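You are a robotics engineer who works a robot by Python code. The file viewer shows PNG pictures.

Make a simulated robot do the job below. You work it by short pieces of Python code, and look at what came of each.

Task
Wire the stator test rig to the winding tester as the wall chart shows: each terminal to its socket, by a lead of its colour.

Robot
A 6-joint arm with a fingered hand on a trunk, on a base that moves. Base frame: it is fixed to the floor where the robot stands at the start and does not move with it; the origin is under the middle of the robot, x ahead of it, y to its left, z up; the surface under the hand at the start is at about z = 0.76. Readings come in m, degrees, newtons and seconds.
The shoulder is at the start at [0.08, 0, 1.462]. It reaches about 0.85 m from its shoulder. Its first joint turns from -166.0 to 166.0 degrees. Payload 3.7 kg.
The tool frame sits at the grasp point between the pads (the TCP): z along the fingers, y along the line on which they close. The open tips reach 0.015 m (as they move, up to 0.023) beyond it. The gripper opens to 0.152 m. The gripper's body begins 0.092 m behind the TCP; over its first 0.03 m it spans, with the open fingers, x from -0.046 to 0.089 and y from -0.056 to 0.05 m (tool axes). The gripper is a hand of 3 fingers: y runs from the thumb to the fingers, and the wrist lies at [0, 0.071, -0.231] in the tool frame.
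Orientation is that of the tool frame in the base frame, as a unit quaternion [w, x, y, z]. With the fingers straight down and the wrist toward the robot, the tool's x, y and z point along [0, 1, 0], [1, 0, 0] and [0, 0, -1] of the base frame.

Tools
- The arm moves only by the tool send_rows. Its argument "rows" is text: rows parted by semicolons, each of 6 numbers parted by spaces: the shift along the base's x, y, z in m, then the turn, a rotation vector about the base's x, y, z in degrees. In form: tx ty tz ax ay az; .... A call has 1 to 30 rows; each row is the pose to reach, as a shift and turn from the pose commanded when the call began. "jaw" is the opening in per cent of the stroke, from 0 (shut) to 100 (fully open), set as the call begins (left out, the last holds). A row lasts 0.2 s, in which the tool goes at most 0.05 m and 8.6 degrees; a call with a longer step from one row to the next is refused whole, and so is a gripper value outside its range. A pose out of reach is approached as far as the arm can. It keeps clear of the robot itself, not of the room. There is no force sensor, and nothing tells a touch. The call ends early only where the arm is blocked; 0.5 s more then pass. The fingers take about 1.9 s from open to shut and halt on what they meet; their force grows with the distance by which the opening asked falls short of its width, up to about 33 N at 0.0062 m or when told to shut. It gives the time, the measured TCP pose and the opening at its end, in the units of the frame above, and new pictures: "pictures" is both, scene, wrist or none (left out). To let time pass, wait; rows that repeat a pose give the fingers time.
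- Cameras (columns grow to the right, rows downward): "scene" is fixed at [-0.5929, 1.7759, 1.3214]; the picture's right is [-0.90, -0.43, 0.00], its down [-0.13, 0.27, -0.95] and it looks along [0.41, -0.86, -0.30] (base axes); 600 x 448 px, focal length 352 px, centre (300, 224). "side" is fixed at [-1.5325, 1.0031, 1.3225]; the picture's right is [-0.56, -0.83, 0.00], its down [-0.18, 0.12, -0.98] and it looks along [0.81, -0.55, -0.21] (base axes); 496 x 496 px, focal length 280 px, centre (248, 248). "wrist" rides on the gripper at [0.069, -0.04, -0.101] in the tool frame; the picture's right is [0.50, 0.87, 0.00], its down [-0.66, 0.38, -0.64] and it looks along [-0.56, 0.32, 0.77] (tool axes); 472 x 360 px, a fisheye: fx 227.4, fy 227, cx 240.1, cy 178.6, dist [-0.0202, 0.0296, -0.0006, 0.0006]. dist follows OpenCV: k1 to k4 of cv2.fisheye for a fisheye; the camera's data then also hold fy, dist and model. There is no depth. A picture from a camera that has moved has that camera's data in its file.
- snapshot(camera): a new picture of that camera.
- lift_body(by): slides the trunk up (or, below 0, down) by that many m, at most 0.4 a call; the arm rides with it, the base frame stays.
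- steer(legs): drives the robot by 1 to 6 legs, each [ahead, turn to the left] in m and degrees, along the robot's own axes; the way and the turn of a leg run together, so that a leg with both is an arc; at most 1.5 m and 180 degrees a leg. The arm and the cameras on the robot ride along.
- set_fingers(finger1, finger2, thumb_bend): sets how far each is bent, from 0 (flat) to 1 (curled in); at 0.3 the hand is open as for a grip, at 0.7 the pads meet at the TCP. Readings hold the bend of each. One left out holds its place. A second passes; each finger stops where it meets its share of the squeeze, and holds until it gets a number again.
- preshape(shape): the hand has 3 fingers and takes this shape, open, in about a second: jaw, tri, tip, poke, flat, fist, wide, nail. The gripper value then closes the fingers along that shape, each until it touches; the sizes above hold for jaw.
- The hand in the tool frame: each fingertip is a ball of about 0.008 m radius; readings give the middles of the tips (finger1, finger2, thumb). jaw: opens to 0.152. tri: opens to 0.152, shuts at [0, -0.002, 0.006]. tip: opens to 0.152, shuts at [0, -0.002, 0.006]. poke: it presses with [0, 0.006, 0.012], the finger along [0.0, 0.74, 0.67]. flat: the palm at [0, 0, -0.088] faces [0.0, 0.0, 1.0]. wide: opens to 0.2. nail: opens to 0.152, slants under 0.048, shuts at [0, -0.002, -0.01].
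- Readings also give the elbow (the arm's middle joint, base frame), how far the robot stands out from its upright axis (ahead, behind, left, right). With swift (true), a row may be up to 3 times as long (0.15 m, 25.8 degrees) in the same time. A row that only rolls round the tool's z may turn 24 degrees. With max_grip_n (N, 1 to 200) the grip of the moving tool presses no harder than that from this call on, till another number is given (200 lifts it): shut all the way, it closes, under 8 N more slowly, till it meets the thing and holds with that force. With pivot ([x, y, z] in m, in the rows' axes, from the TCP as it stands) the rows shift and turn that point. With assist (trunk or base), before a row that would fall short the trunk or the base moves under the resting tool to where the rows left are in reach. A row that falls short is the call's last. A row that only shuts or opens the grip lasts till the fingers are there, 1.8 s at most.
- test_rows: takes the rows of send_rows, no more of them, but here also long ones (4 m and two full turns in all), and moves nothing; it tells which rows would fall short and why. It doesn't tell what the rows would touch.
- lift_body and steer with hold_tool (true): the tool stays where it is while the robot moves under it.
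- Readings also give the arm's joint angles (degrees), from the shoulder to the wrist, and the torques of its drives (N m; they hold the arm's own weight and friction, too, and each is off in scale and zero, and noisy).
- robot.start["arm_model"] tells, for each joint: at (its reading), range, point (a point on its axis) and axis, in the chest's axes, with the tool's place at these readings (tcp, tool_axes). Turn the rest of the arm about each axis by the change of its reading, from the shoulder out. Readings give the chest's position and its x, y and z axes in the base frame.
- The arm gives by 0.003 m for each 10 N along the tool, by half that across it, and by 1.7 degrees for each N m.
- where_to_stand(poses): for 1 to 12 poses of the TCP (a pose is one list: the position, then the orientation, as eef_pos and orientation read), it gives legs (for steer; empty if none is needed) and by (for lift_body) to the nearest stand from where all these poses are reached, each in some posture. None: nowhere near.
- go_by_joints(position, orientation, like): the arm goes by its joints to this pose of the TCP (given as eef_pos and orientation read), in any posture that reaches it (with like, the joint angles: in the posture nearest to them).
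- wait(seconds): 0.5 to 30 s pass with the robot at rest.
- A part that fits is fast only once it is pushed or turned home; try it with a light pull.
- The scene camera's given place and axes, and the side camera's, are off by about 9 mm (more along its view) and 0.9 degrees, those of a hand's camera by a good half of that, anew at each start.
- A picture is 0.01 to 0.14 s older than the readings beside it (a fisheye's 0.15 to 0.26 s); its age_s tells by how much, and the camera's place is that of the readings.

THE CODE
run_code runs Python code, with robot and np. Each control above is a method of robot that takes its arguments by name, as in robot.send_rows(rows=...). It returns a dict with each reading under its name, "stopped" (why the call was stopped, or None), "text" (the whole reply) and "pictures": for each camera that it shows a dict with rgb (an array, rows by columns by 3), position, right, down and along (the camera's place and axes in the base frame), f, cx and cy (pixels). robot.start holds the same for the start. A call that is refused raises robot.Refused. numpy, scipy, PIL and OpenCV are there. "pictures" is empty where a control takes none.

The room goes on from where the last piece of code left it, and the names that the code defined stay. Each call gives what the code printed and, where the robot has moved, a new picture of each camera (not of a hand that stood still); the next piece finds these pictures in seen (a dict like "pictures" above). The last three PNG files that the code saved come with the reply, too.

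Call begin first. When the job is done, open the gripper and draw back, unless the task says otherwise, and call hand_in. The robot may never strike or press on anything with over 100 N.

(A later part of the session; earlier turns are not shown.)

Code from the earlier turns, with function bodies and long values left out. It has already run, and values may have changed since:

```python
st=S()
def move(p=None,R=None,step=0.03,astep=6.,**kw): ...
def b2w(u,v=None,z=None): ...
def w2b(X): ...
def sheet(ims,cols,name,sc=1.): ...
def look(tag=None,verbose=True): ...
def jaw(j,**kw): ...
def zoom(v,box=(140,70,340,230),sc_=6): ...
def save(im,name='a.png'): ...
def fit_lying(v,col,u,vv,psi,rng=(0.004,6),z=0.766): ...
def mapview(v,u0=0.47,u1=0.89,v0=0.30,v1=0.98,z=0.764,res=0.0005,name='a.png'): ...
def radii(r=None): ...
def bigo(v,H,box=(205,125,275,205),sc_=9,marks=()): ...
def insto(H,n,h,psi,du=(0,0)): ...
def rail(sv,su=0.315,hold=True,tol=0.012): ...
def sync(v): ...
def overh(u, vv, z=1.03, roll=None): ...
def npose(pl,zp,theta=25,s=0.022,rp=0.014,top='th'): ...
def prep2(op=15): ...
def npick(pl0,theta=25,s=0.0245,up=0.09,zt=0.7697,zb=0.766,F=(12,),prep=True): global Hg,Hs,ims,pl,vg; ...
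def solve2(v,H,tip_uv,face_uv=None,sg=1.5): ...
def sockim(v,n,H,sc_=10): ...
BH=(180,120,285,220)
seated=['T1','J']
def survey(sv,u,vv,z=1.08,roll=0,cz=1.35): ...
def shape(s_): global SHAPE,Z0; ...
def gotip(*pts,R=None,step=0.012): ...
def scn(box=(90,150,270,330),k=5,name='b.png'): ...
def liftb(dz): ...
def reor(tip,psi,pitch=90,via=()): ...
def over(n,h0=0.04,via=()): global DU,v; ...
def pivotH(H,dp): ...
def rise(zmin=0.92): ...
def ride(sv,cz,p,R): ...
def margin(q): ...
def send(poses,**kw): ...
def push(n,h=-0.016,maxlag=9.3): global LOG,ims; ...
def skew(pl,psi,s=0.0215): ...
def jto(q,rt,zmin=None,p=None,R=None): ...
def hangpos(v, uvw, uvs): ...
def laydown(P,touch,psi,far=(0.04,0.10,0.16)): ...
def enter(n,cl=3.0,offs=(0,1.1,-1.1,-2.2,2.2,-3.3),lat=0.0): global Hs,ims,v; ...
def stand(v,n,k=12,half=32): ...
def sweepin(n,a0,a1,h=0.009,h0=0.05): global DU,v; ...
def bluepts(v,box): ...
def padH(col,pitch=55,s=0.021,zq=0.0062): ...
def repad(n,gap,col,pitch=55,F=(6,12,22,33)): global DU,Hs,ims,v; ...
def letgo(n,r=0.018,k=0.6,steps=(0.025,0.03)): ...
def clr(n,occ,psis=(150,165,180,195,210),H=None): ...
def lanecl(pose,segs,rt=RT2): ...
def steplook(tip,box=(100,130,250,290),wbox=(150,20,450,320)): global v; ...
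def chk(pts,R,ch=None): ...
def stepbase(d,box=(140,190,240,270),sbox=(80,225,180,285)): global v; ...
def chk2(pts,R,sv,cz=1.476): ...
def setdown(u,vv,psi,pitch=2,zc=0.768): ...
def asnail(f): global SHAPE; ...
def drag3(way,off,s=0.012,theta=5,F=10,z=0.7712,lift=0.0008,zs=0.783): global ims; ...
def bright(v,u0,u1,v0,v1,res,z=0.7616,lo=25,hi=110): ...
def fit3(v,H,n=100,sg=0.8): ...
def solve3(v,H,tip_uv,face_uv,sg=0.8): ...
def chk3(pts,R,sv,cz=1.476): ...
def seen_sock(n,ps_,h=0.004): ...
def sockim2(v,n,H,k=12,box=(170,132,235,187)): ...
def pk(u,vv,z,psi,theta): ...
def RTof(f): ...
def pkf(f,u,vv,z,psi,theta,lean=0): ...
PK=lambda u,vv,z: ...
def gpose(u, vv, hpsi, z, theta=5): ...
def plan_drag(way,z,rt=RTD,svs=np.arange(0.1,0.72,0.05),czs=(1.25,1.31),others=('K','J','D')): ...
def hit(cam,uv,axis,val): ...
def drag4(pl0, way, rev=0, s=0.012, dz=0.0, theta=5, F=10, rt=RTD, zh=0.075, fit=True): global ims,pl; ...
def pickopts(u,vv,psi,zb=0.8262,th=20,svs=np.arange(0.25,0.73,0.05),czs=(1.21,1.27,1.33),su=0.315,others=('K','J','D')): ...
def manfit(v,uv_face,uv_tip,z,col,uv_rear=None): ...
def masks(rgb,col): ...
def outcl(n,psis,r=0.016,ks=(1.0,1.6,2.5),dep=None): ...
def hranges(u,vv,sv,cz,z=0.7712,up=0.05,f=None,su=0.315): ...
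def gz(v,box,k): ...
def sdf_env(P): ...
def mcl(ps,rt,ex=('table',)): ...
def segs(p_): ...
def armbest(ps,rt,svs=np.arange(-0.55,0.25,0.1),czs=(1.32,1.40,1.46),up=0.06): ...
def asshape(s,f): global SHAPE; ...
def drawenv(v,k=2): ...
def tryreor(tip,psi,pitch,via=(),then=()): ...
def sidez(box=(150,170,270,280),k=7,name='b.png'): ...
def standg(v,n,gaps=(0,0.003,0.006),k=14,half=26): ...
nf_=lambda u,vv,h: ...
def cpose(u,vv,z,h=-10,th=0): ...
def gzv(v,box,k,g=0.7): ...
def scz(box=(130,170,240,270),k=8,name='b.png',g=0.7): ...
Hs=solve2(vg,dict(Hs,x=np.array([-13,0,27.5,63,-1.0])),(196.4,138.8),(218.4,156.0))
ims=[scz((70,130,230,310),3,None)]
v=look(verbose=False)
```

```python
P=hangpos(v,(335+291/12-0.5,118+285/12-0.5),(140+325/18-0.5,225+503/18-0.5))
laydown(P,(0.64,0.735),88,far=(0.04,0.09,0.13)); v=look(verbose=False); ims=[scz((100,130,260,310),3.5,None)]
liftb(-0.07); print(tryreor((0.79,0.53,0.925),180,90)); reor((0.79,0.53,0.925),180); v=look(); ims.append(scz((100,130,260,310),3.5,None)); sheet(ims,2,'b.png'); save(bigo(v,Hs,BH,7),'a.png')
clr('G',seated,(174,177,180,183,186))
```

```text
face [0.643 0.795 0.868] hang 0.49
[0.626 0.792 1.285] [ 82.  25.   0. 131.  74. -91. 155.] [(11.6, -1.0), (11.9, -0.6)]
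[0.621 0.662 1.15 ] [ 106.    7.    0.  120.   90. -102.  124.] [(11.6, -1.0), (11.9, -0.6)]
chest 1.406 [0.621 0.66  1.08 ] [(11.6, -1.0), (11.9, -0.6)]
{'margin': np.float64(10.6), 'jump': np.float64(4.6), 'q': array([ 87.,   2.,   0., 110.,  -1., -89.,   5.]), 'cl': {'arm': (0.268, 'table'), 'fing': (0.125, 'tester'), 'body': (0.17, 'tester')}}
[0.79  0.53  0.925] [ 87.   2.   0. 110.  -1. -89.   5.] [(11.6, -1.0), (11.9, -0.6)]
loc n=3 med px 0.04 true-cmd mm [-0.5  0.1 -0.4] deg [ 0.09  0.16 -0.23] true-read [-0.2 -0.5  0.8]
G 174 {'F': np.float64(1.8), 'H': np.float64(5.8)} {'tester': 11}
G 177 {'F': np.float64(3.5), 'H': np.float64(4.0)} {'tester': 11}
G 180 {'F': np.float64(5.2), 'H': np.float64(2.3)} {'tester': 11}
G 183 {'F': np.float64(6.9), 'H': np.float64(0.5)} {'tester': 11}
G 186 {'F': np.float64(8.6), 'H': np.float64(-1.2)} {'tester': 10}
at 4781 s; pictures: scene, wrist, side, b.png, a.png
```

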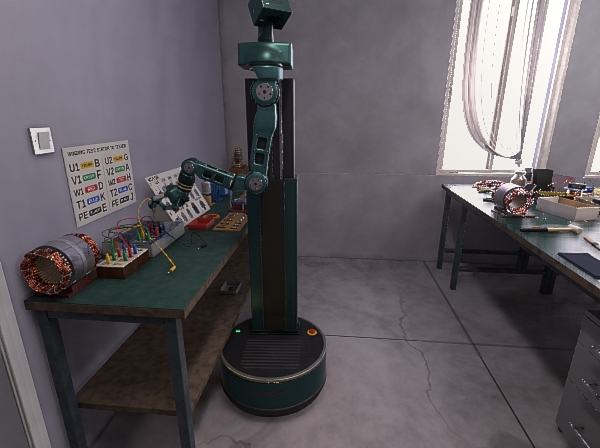

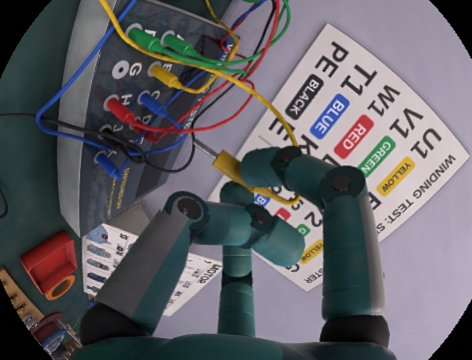

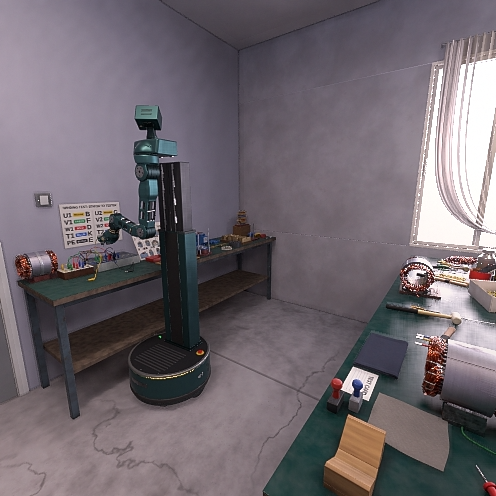

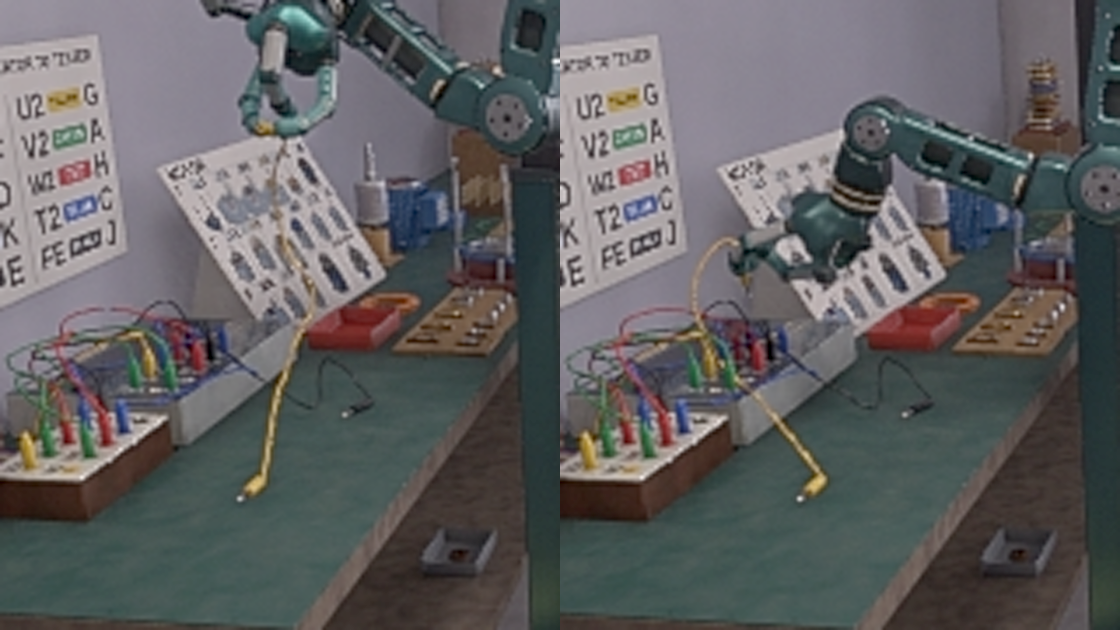

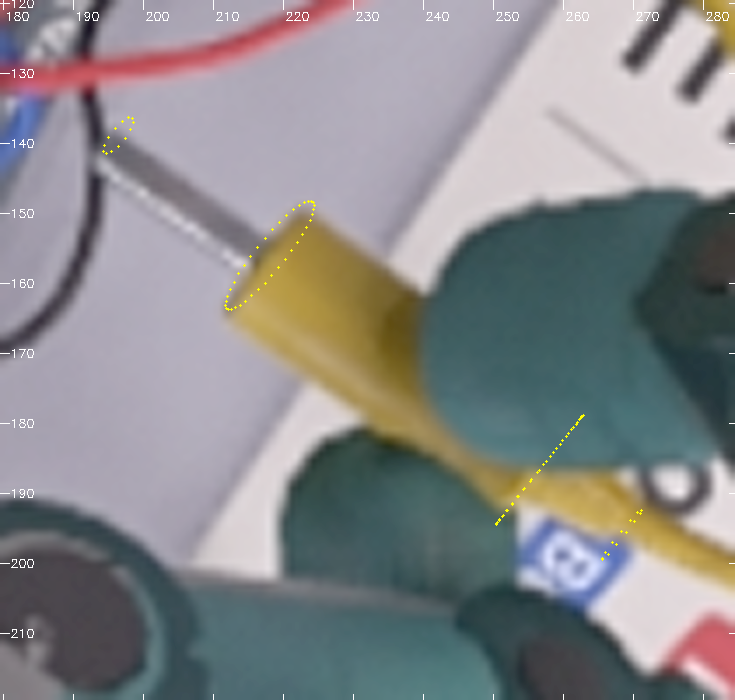

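```python
Hs=solve2(v,Hs,(195.2,141.0),(217.6,157.3)); save(bigo(v,Hs,BH,6),'b.png'); PSI=178; over('G',0.05)
```

```text
held [-13.3  -0.   27.5  63.8  -2.4]
11 {'margin': np.float64(27.7), 'jump': np.float64(6.0), 'q': array([ 88.,   3.,   0.,  83.,   1., -62.,   3.]), 'cl': {'arm': (0.196, 'tester'), 'fing': (0.018, 'tester'), 'body': (0.074, 'tester')}}
loc n=2 med px 0.02 true-cmd mm [-0.6  1.  -0.4] deg [-0.13 -0.07  0.2 ] true-read [-0.4 -1.   0.3]
[(11.6, -1.0), (11.9, -0.6), (-29.6, -40.2)]
loc n=2 med px 0.13 true-cmd mm [-0.4  0.2  0.2] deg [-0.21  0.05  0.26] true-read [-0.4 -0.2  1.4]
at 4786 s; pictures: scene, wrist, side, b.png, a.png
```

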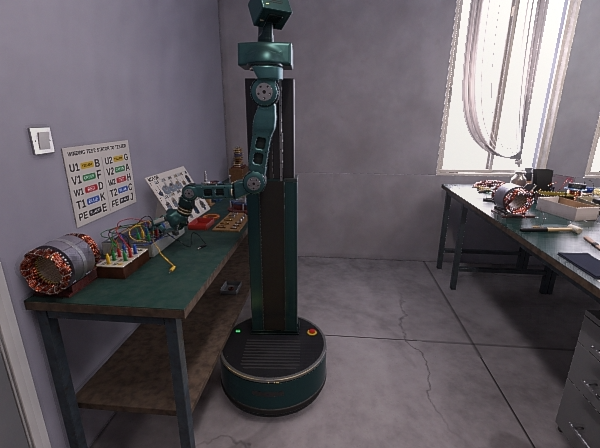

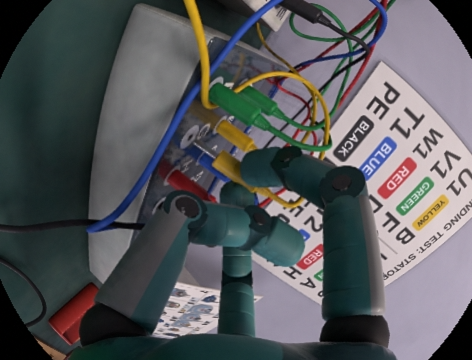

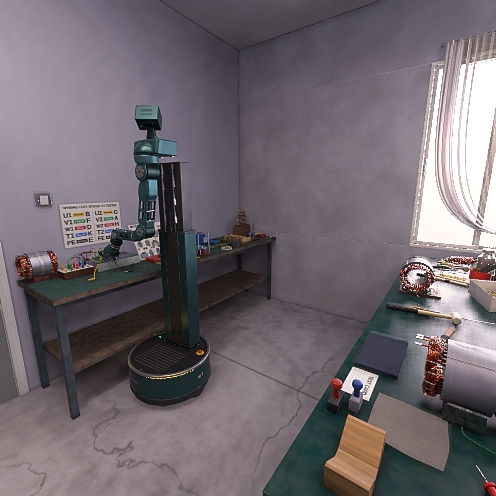

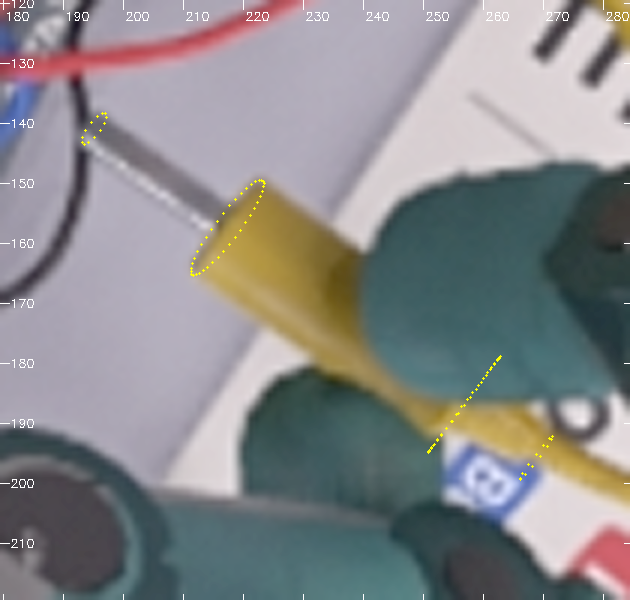

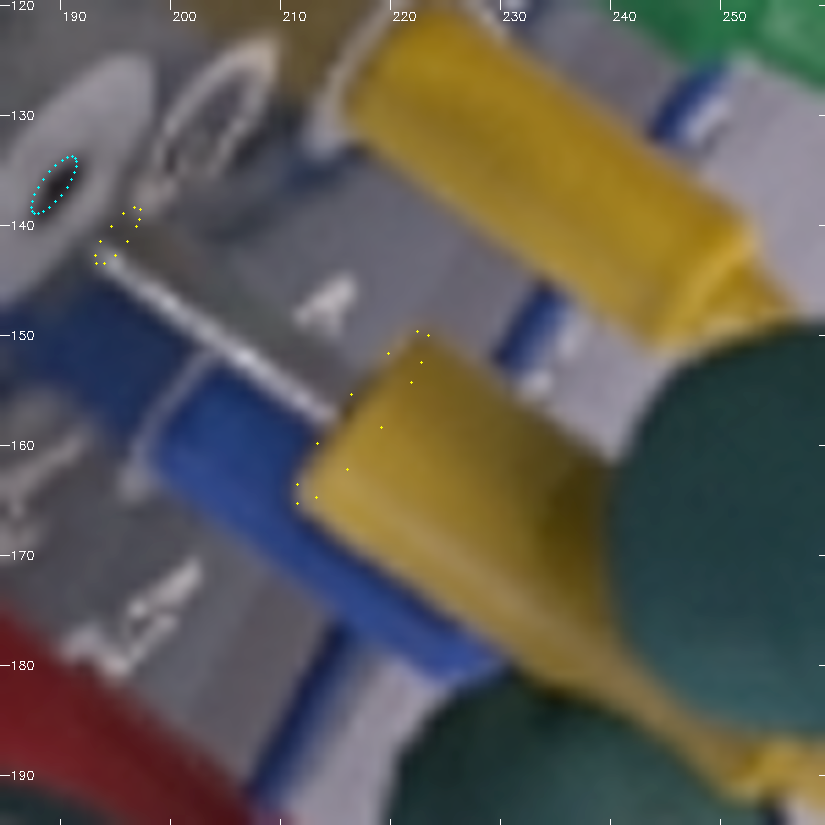

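```python
ok=enter('G',cl=3,offs=(2.2,1.1,3.3,0,-1.1,-2.2)); print(ok); clr('G',seated,(176,179,182))
```

```text
off 2.2 [1.5 1.4 3.5] 0 3.9
off 1.1 [1.5 0.9 3.3] 0 4.42
off 3.3 [1.  1.3 2.8] 0 3.9
off 0 [1.  1.5 3. ] 0 3.29
off -1.1 [1.4 1.1 3.5] 0 4.62
off -2.2 [1.2 2.7 2.2] 0 3.61
DU None
False
G 176 {'F': np.float64(4.9), 'H': np.float64(3.4)} {'tester': 10}
G 179 {'F': np.float64(6.6), 'H': np.float64(1.6)} {'tester': 10}
G 182 {'F': np.float64(8.3), 'H': np.float64(-0.2)} {'tester': 10}
at 4806 s; pictures: scene, wrist, side, a.png
```

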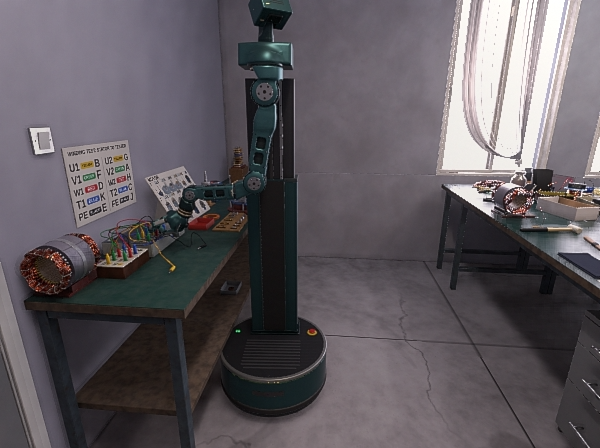

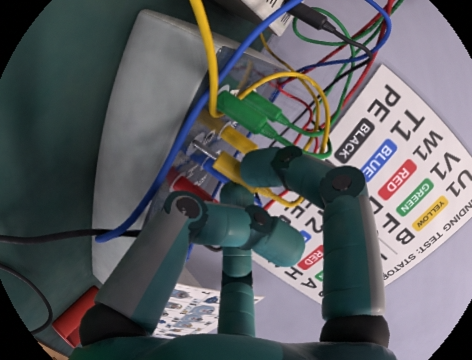

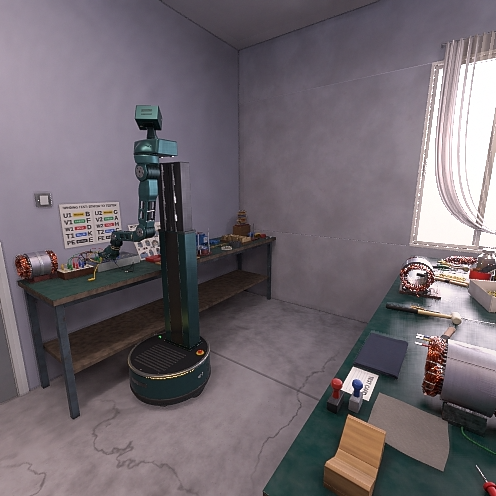

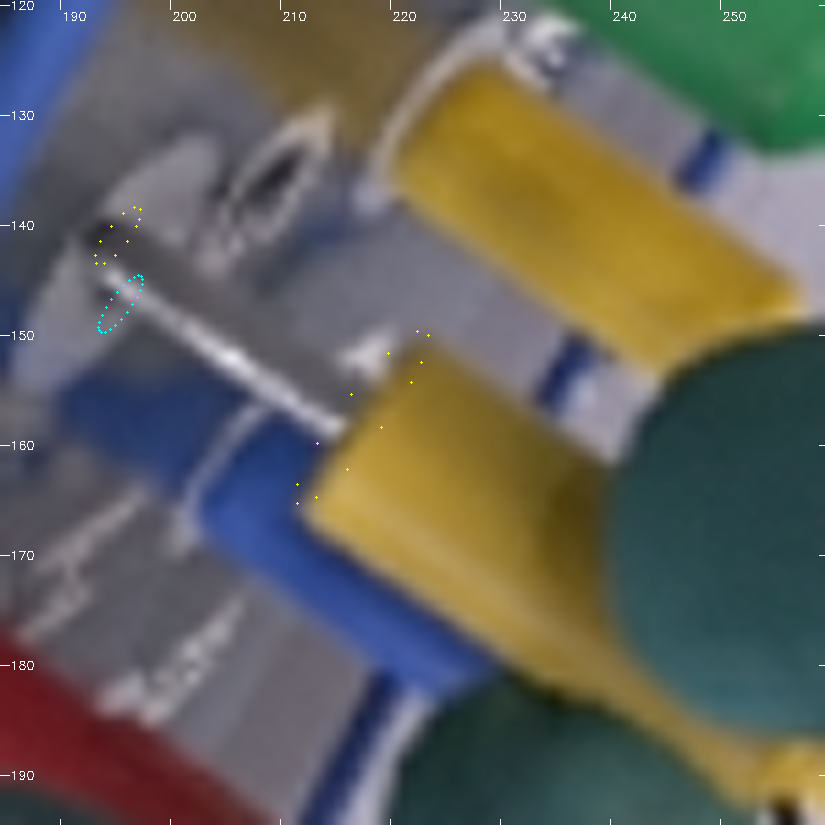

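```python
DU=np.zeros(2); move(*insto(Hs,'G',0.004,PSI),step=0.003); v=look(); save(sockim(v,'G',Hs,11),'a.png'); print(radii())
```

```text
        if v['nf']>=4: sync(v); move(*insto(Hs,n,0.0012,PSI,du),step=0.003)
        move(*insto(Hs,n,h,PSI,du),step=0.002); v=look(verbose=False); e=w2b(v['p']-v['cp'])*1000
        print('off',o,e.round(1),v['nf'],st.r['joint torques'][1])
        if e[2]<lim: DU=du; return v
    DU=None; return v

loc n=0  true-cmd mm [-0.3  1.5 -1.1] deg [-0.25 -0.05  0.13] true-read [0. 0. 0.]
[(11.6, -1.0), (11.9, -0.6), (-28.9, -39.2)]
at 4808 s; pictures: scene, wrist, side, a.png
```

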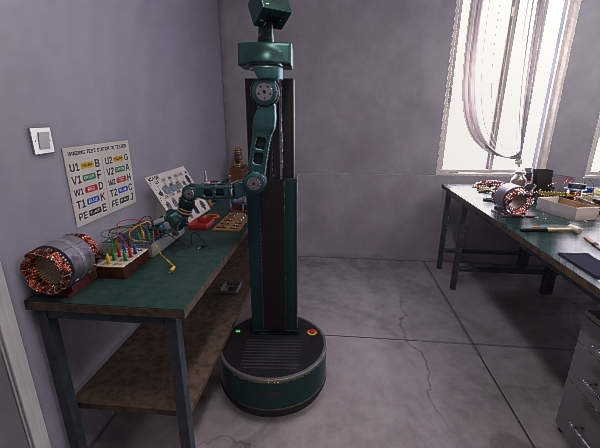

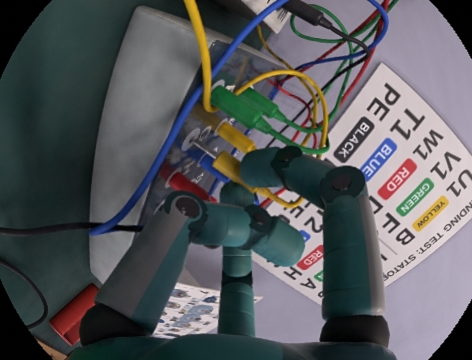

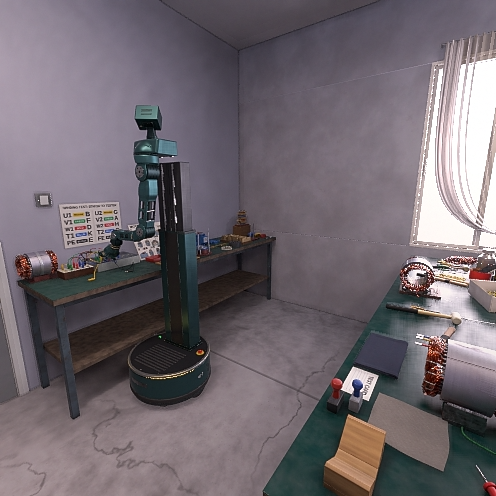

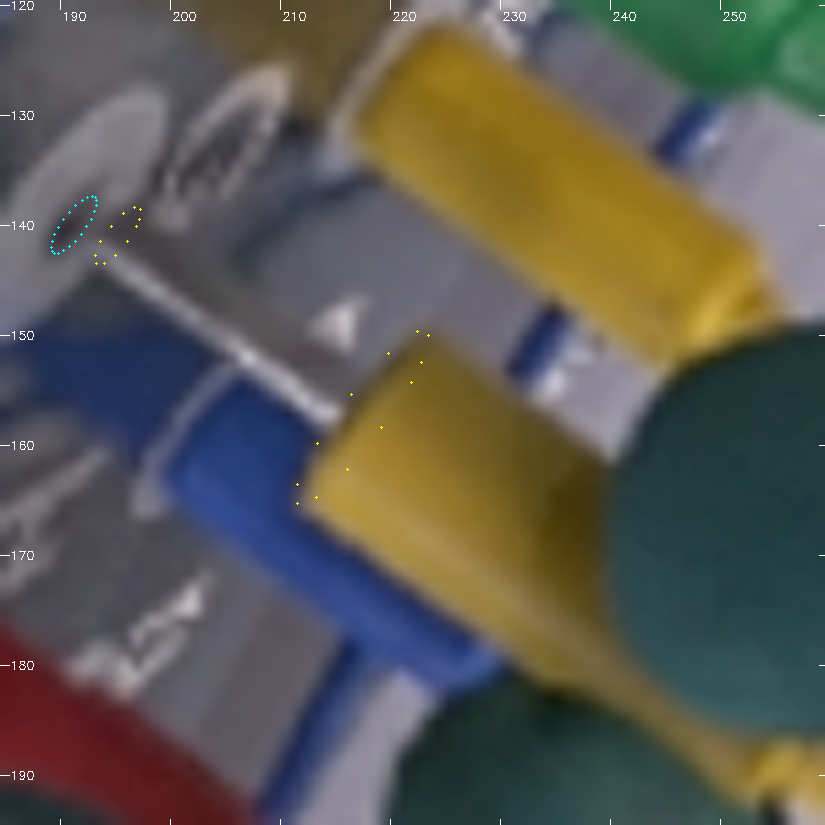

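```python
sync(v); move(*insto(Hs,'G',0.004,PSI),step=0.002); v=look(); save(sockim(v,'G',Hs,11),'a.png')
```

```text
loc n=1  true-cmd mm [ 1.  -0.   1.2] deg [ 0.31  0.03 -0.3 ] true-read [0. 0. 0.]
at 4809 s; pictures: scene, wrist, side, a.png
```

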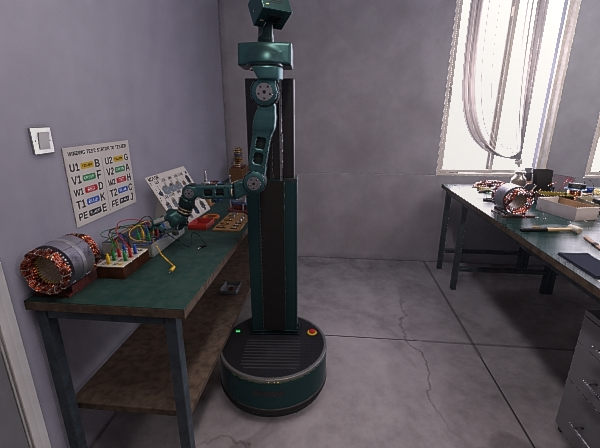

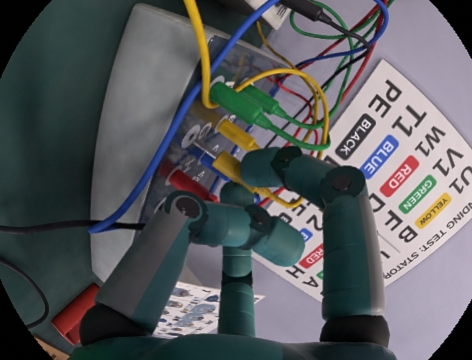

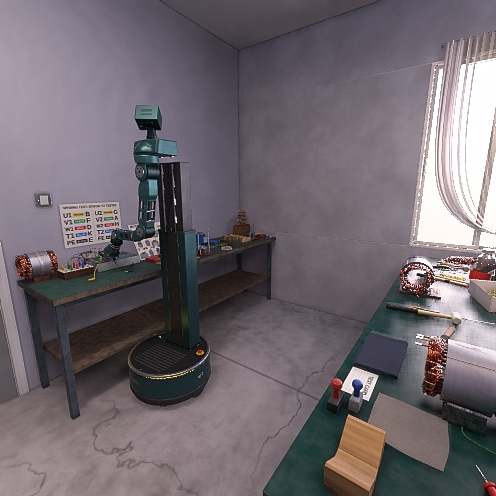

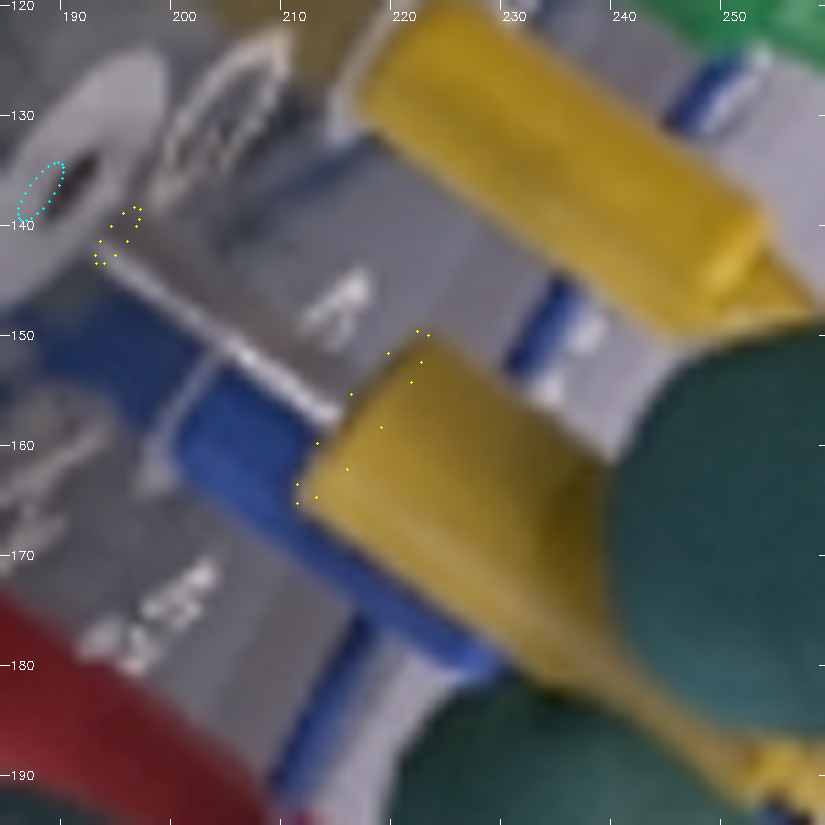

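```python
ok=enter('G',cl=3,offs=(2.2,1.1,3.3,0),lat=0.5); print(ok); clr('G',seated,(176,179,182))
```

```text
off 2.2 [ 1.4 -0.7  2.1] 0 4.9
off 1.1 [ 0.6 -0.3  3.5] 0 4.73
off 3.3 [-0.1 -0.3  0.4] 0 6.39
DU [ 0.00310014 -0.00123658]
absorbed [-13.6  -0.2  26.7  68.   -0.5]
-0.008 [ 0.1 -0.9  1.1] 0 [4.92, -0.75, 4.13] [(11.6, -1.0), (11.9, -0.6), (-29.0, -40.4)]
-0.012 [ 0.3 -0.4  2.1] 0 [5.82, -0.34, 3.41] [(11.6, -1.0), (11.9, -0.6), (-30.2, -39.7)]
[-13.6  -0.2  26.7  68.   -0.5] {'tester': 8}
True
G 176 {'F': np.float64(3.8), 'H': np.float64(6.9)} {'tester': 8}
G 179 {'F': np.float64(5.5), 'H': np.float64(5.1)} {'tester': 8}
G 182 {'F': np.float64(7.3), 'H': np.float64(3.4)} {'tester': 8}
at 4822 s; pictures: scene, wrist, side, a.png
```

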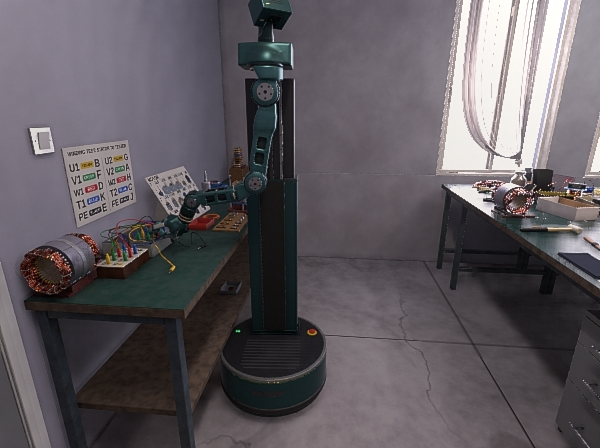

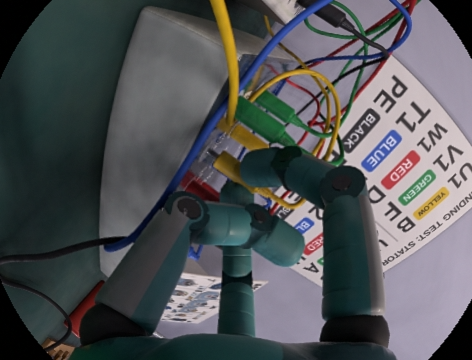

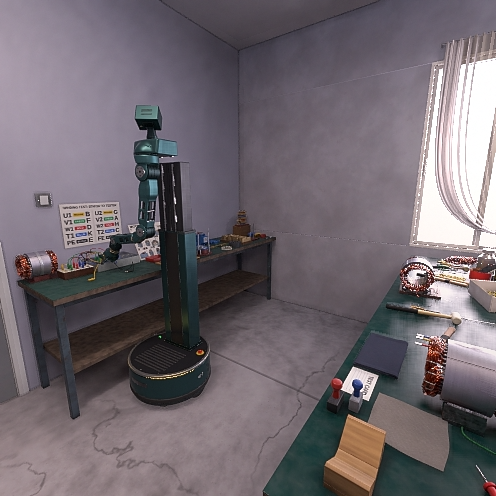

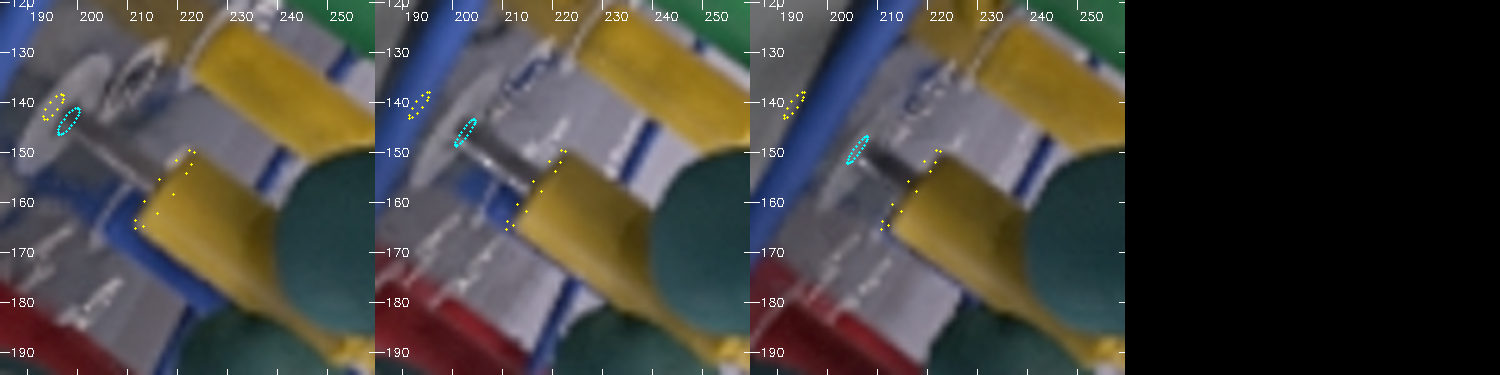

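```python
ok=push('G',h=-0.015); v=look(); save(standg(v,'G'),'b.png'); outcl('G',(PSI,),r=0.016,ks=(0.8,1.3))
```

```text
-0.0150 lag [0.4 0.5 2.9] depth -12.1 nf 0 tq 4.9 [(11.6, -1.0), (11.9, -0.6)]
-0.0170 lag [ 1.8 -1.2  3.8] depth -13.2 nf 0 tq 4.2 [(11.6, -1.0), (11.9, -0.6)]
-0.0190 lag [ 0.7 -0.7  4.9] depth -14.1 nf 0 tq 2.9 [(11.6, -1.0), (11.9, -0.6)]
-0.0210 lag [ 0.1 -0.1  5.6] depth -15.4 nf 0 tq 2.7 [(11.6, -1.0), (11.9, -0.6)]
-0.0230 lag [ 0.5 -1.4  3.7] depth -19.3 nf 0 tq 3.7 [(11.6, -1.0), (11.9, -0.6)]
-0.0245 lag [0.3 0.9 4.5] depth -20.0 nf 0 tq 3.1 [(11.6, -1.0), (11.9, -0.6)]
click, bottomed
loc n=0  true-cmd mm [0.3 0.9 4.5] deg [ 0.34 -0.66 -0.15] true-read [0. 0. 0.]
178 0.8 {'F': 4.3, 'H': 5.0}
178 1.3 {'F': 4.3, 'H': 5.0}
at 4828 s; pictures: scene, wrist, side, a.png, b.png
```

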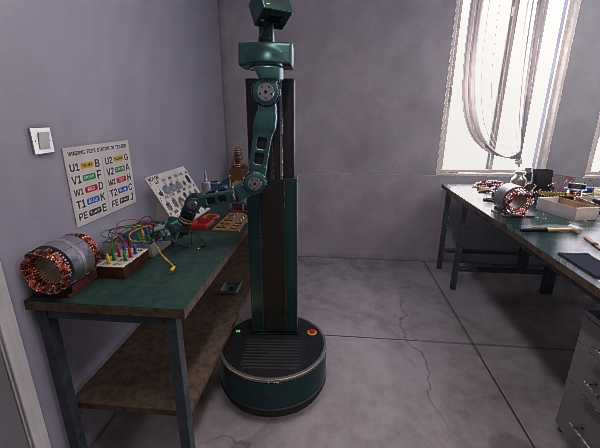

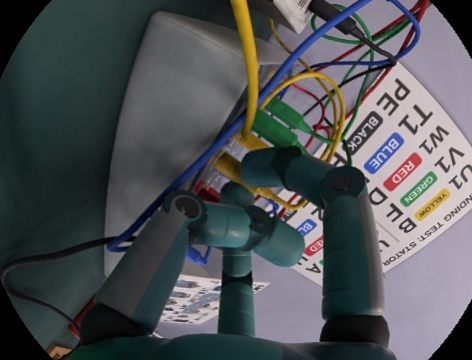

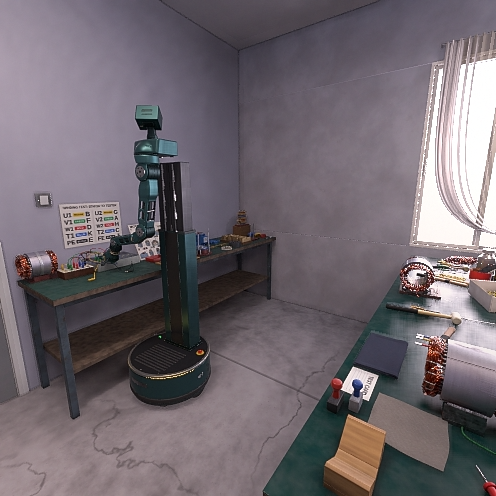

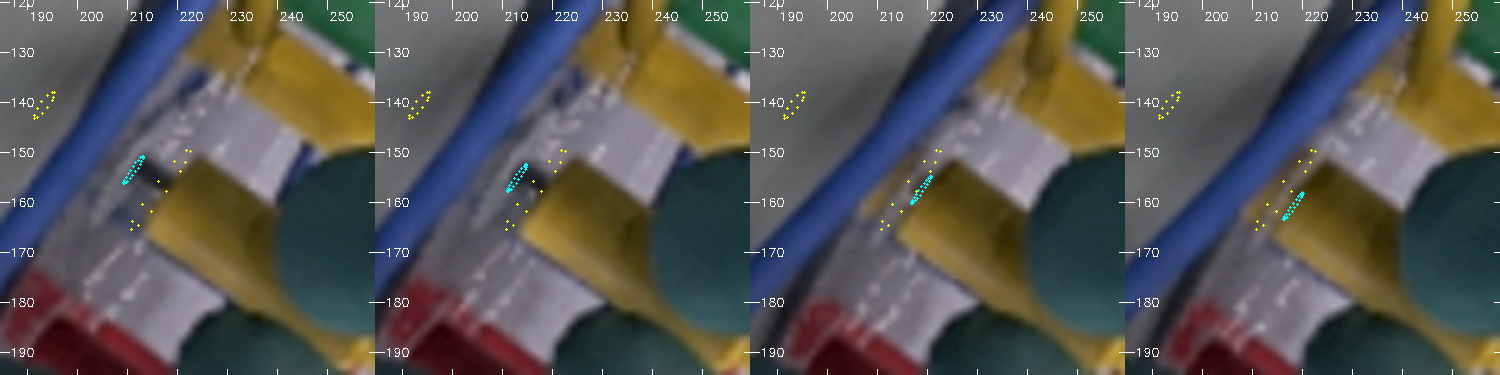

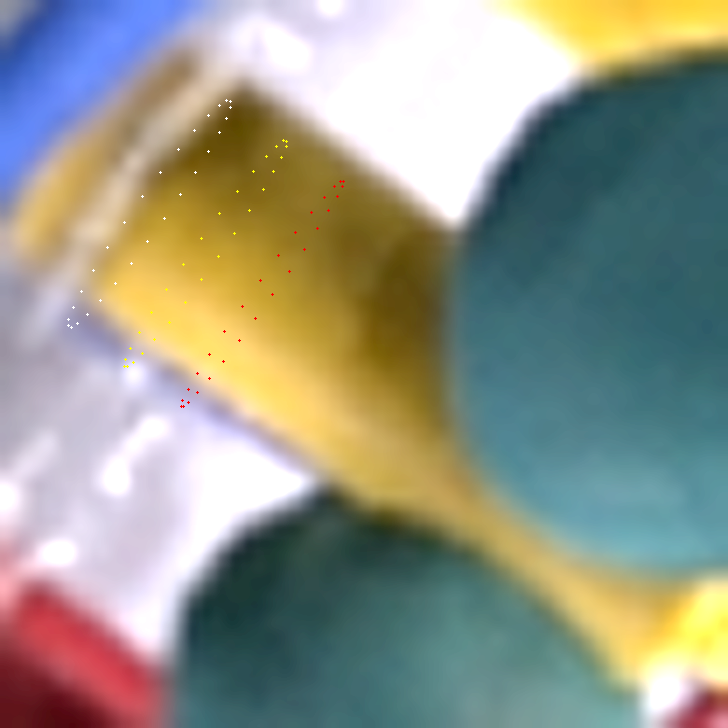

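```python
letgo('G',r=0.016,k=0.9,steps=(0.025,0.03)); v=look(); save(standg(v,'G'),'a.png'); print(w2b(st.p))
move(st.p+b2w([-0.025,-0.01,0.03]),step=0.008); v=look(verbose=False)
```

```text
loc n=0  true-cmd mm [ 0.4 -0.3 -1. ] deg [ 0.35  0.17 -0.24] true-read [0. 0. 0.]
[0.73643234 0.52972703 0.85727642]
at 4839 s; pictures: scene, wrist, side, b.png, a.png
```

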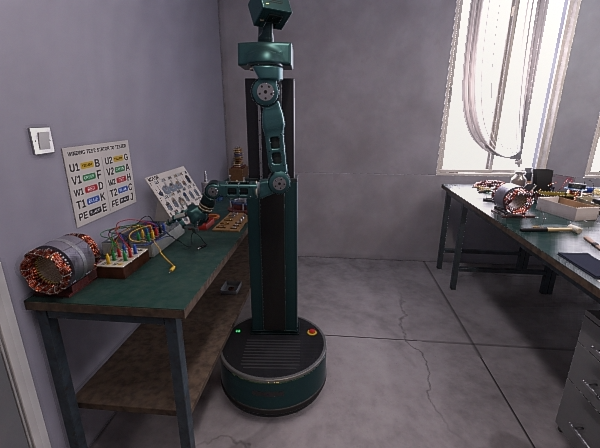

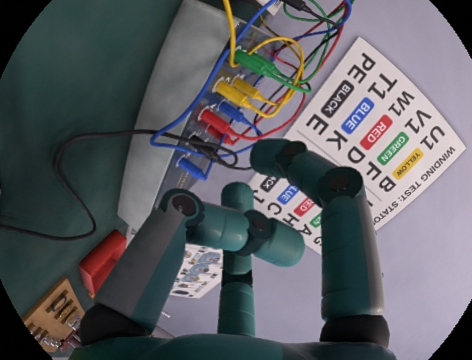

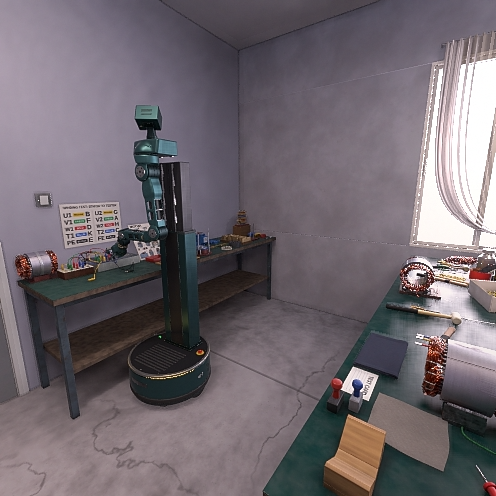

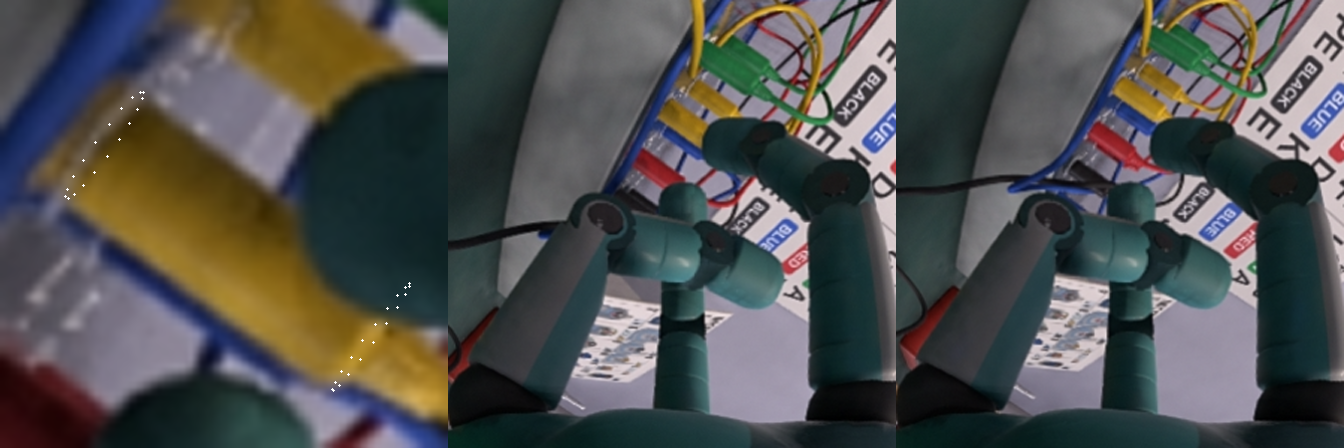

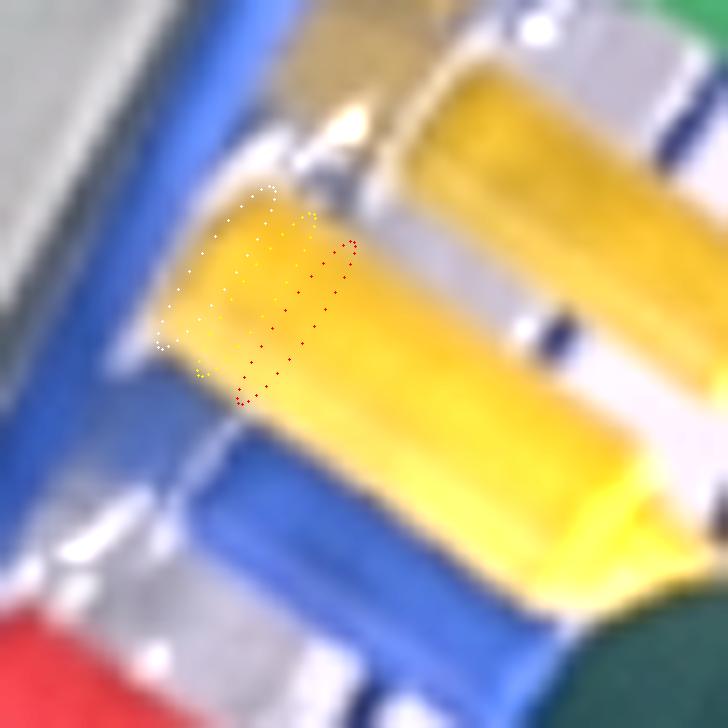

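```python
rise(0.98); shape('jaw'); jaw(100); vo=survey(0.481,0.72,0.64,1.10,0,1.36)
mapview(vo,0.55,0.97,0.42,0.86,res=0.0005,name='a.png')
pl=fit_lying(vo,'yellow',0.64,0.715,70,rng=(0.015,20)); print(pl['b'],pl['psi'],pl['score']); save(gzv(vo,(230,30,370,170),6.5),'b.png')
```

```text
loc n=10 med px 0.04 true-cmd mm [-1.2  0.1 -2. ] deg [0.2  0.   0.35] true-read [ 0.1 -0.6 -0.2]
[0.64349896 0.71831075 0.766     ] 95.59924870288552 37.201393127441406
at 4853 s; pictures: scene, wrist, side, a.png, b.png
```

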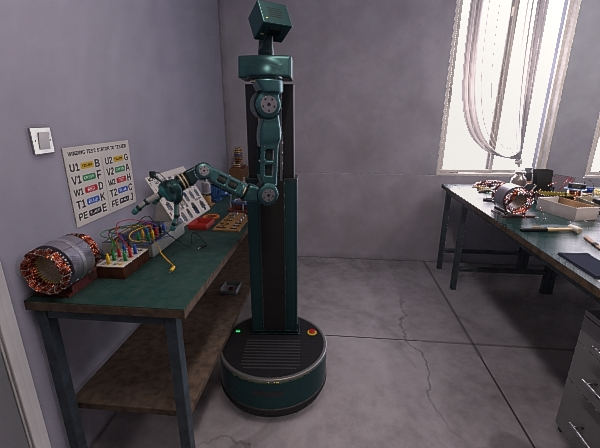

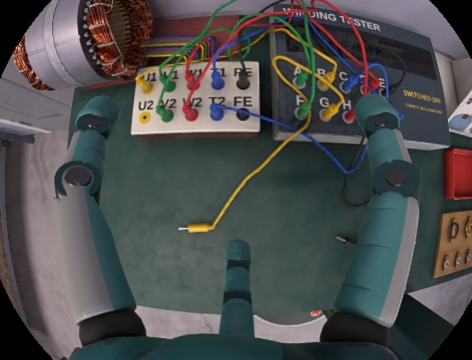

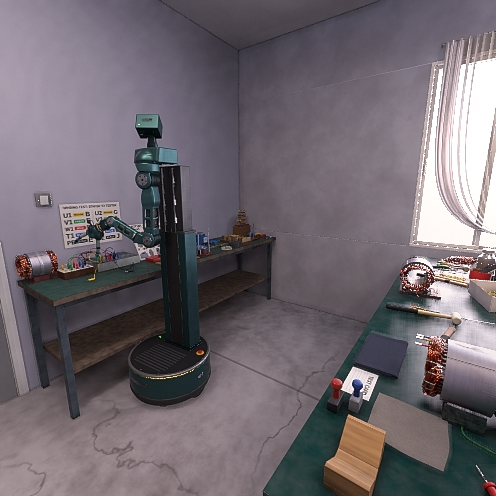

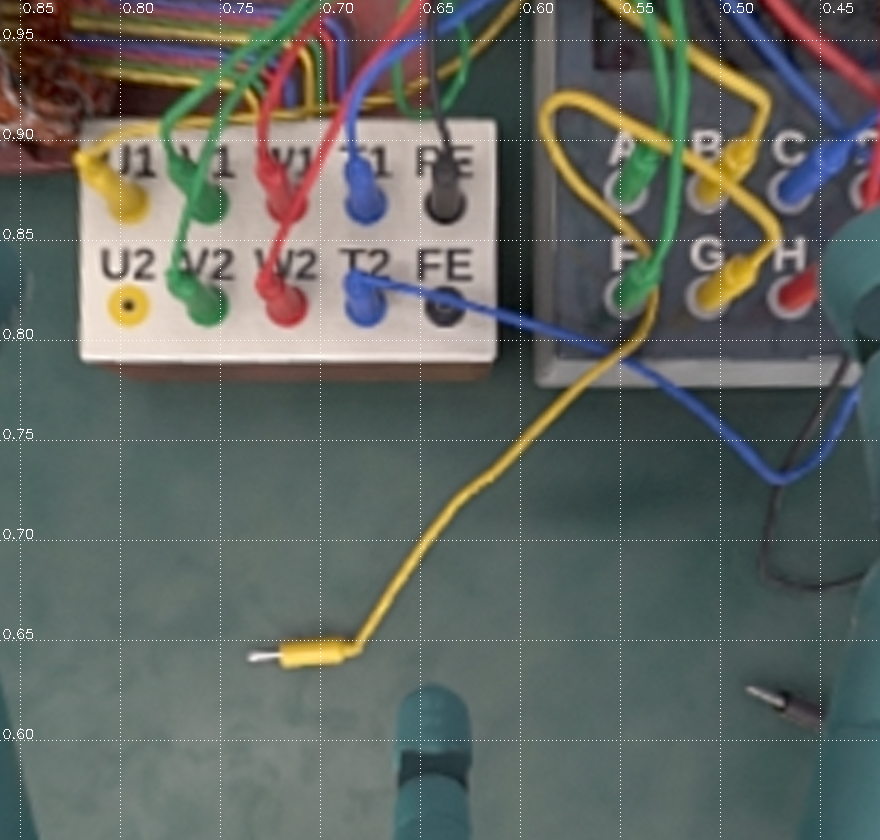

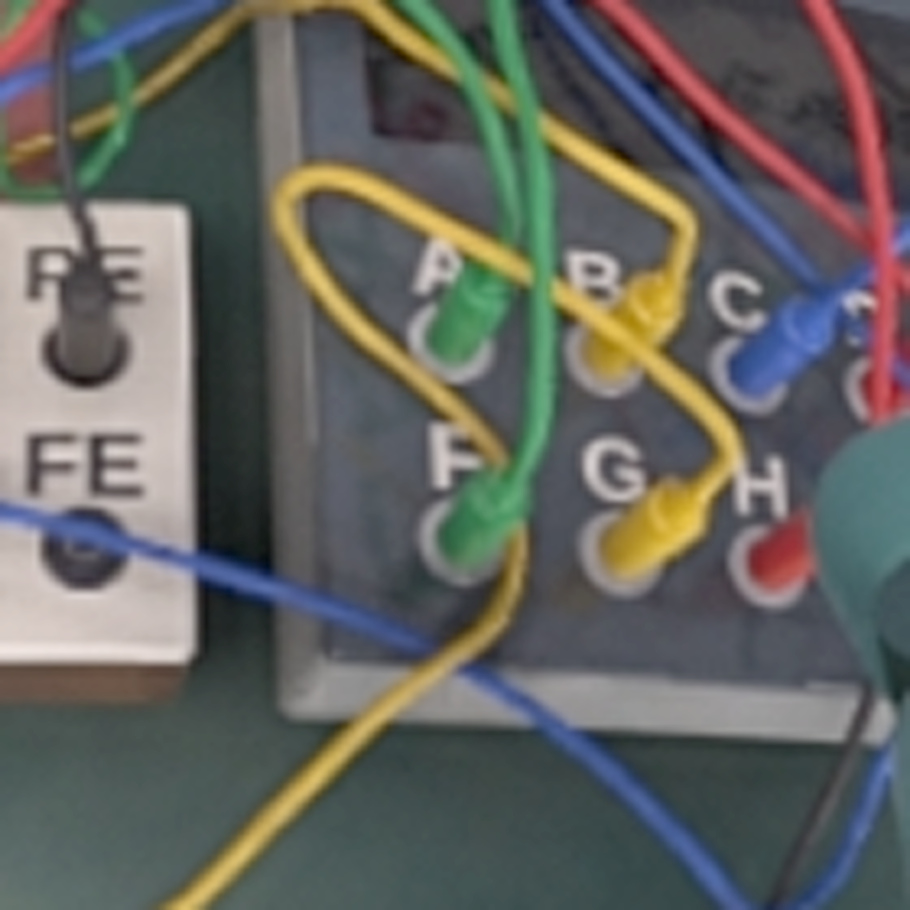

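```python
vo2=overh(0.66,0.72,1.02,0); pl=fit_lying(vo2,'yellow',pl['b'][0],pl['b'][1],94,rng=(0.004,6)); print(pl['b'],pl['psi'],pl['score'])
mapview(vo2,0.60,0.78,0.58,0.76,res=0.0003,name='a.png')
for zc in (0.763,0.78,0.795):
    cs=[((0.647,0.680,0.766),(0.72,0.633,zc),0.0016)]
    print(zc,[asnail(lambda: lanecl(npose(pl,z,21,0.021),cs)) for z in (0.7697,0.78,0.79)])
print(hranges(pl['b'][0],pl['b'][1],0.481,1.36,f=nf_,up=0.1))
```

```text
loc n=11 med px 0.05 true-cmd mm [-0.3  1.6  0.7] deg [ 0.17 -0.02 -0.01] true-read [-0.1 -0.2 -0.1]
[0.64321047 0.71897081 0.766     ] 94.35148267956325 42.74258804321289
0.763 [[np.float64(10.6)], [np.float64(15.6)], [np.float64(21.9)]]
0.78 [[np.float64(10.6)], [np.float64(14.3)], [np.float64(20.4)]]
0.795 [[np.float64(6.3)], [np.float64(12.2)], [np.float64(17.1)]]
[(-55, 30), (45, 125)]
at 4855 s; pictures: scene, wrist, side, a.png
```

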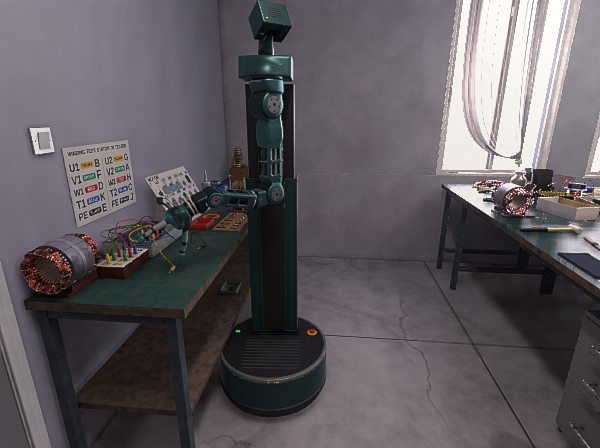

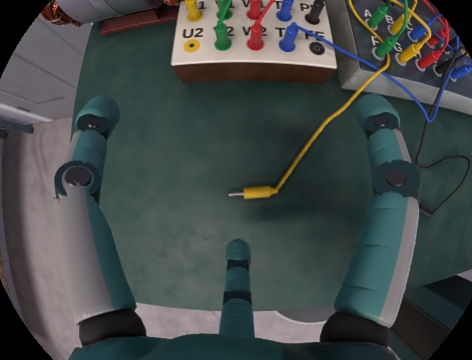

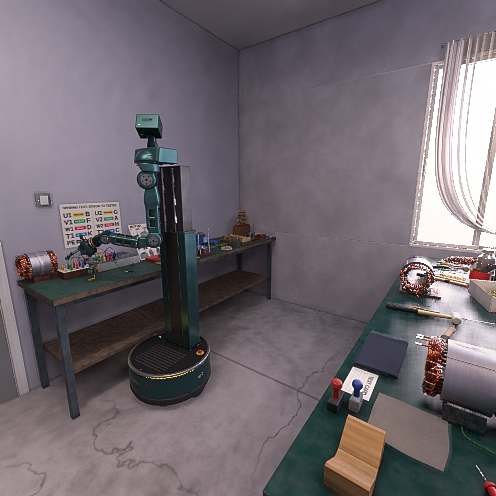

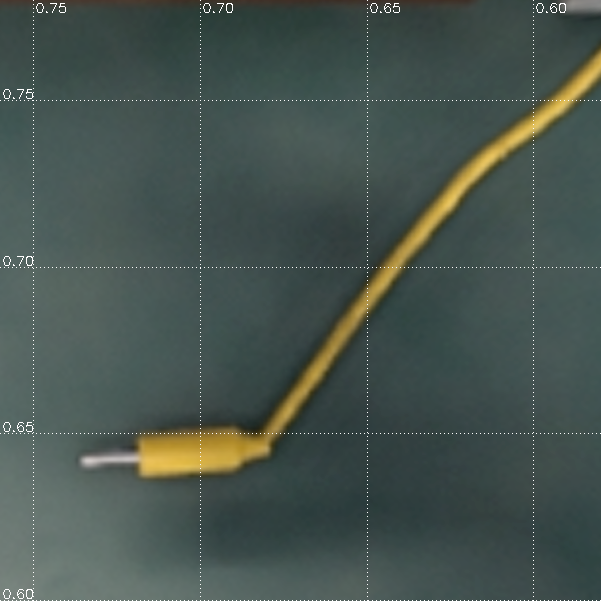

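```python
prep2(); ride(0.481,1.36,*npose(pl,0.89,21,0.021)); npick(pl,theta=21,s=0.022,up=0.10,zt=0.7694); print(Hs['x'].round(1))
```

```text
{'margin': np.float64(25.5), 'jump': np.float64(4.1), 'q': array([ 81.,  11.,   0.,  70.,  62., -78.,  86.]), 'cl': {'arm': (0.129, 'tester'), 'fing': (0.002, 'table'), 'body': (0.071, 'table')}}
plug [0.644  0.7188 0.766 ] 94.0 23 nf 0
offset [ 0.8 -0.1  0.6] plug [0.6441 0.7188 0.766 ] 92.8 27
lag -0.1 torque -1.9
 close 8 [(16.8, -10.2), (16.7, -8.9)]
 close 10 [(14.9, -9.0), (13.9, -9.3)]
on table [-3.9 -0.2 22.6 69.   1.3] 26
[(6.9, -11.3), (6.8, -11.0), (-30.0, -39.9)]
held [-12.7   0.   22.7  66.5  -1.1] 11 [(6.9, -11.3), (6.8, -11.0)]
[-12.7   0.   22.7  66.5  -1.1]
at 4892 s; pictures: scene, wrist, side, b.png, a.png
```

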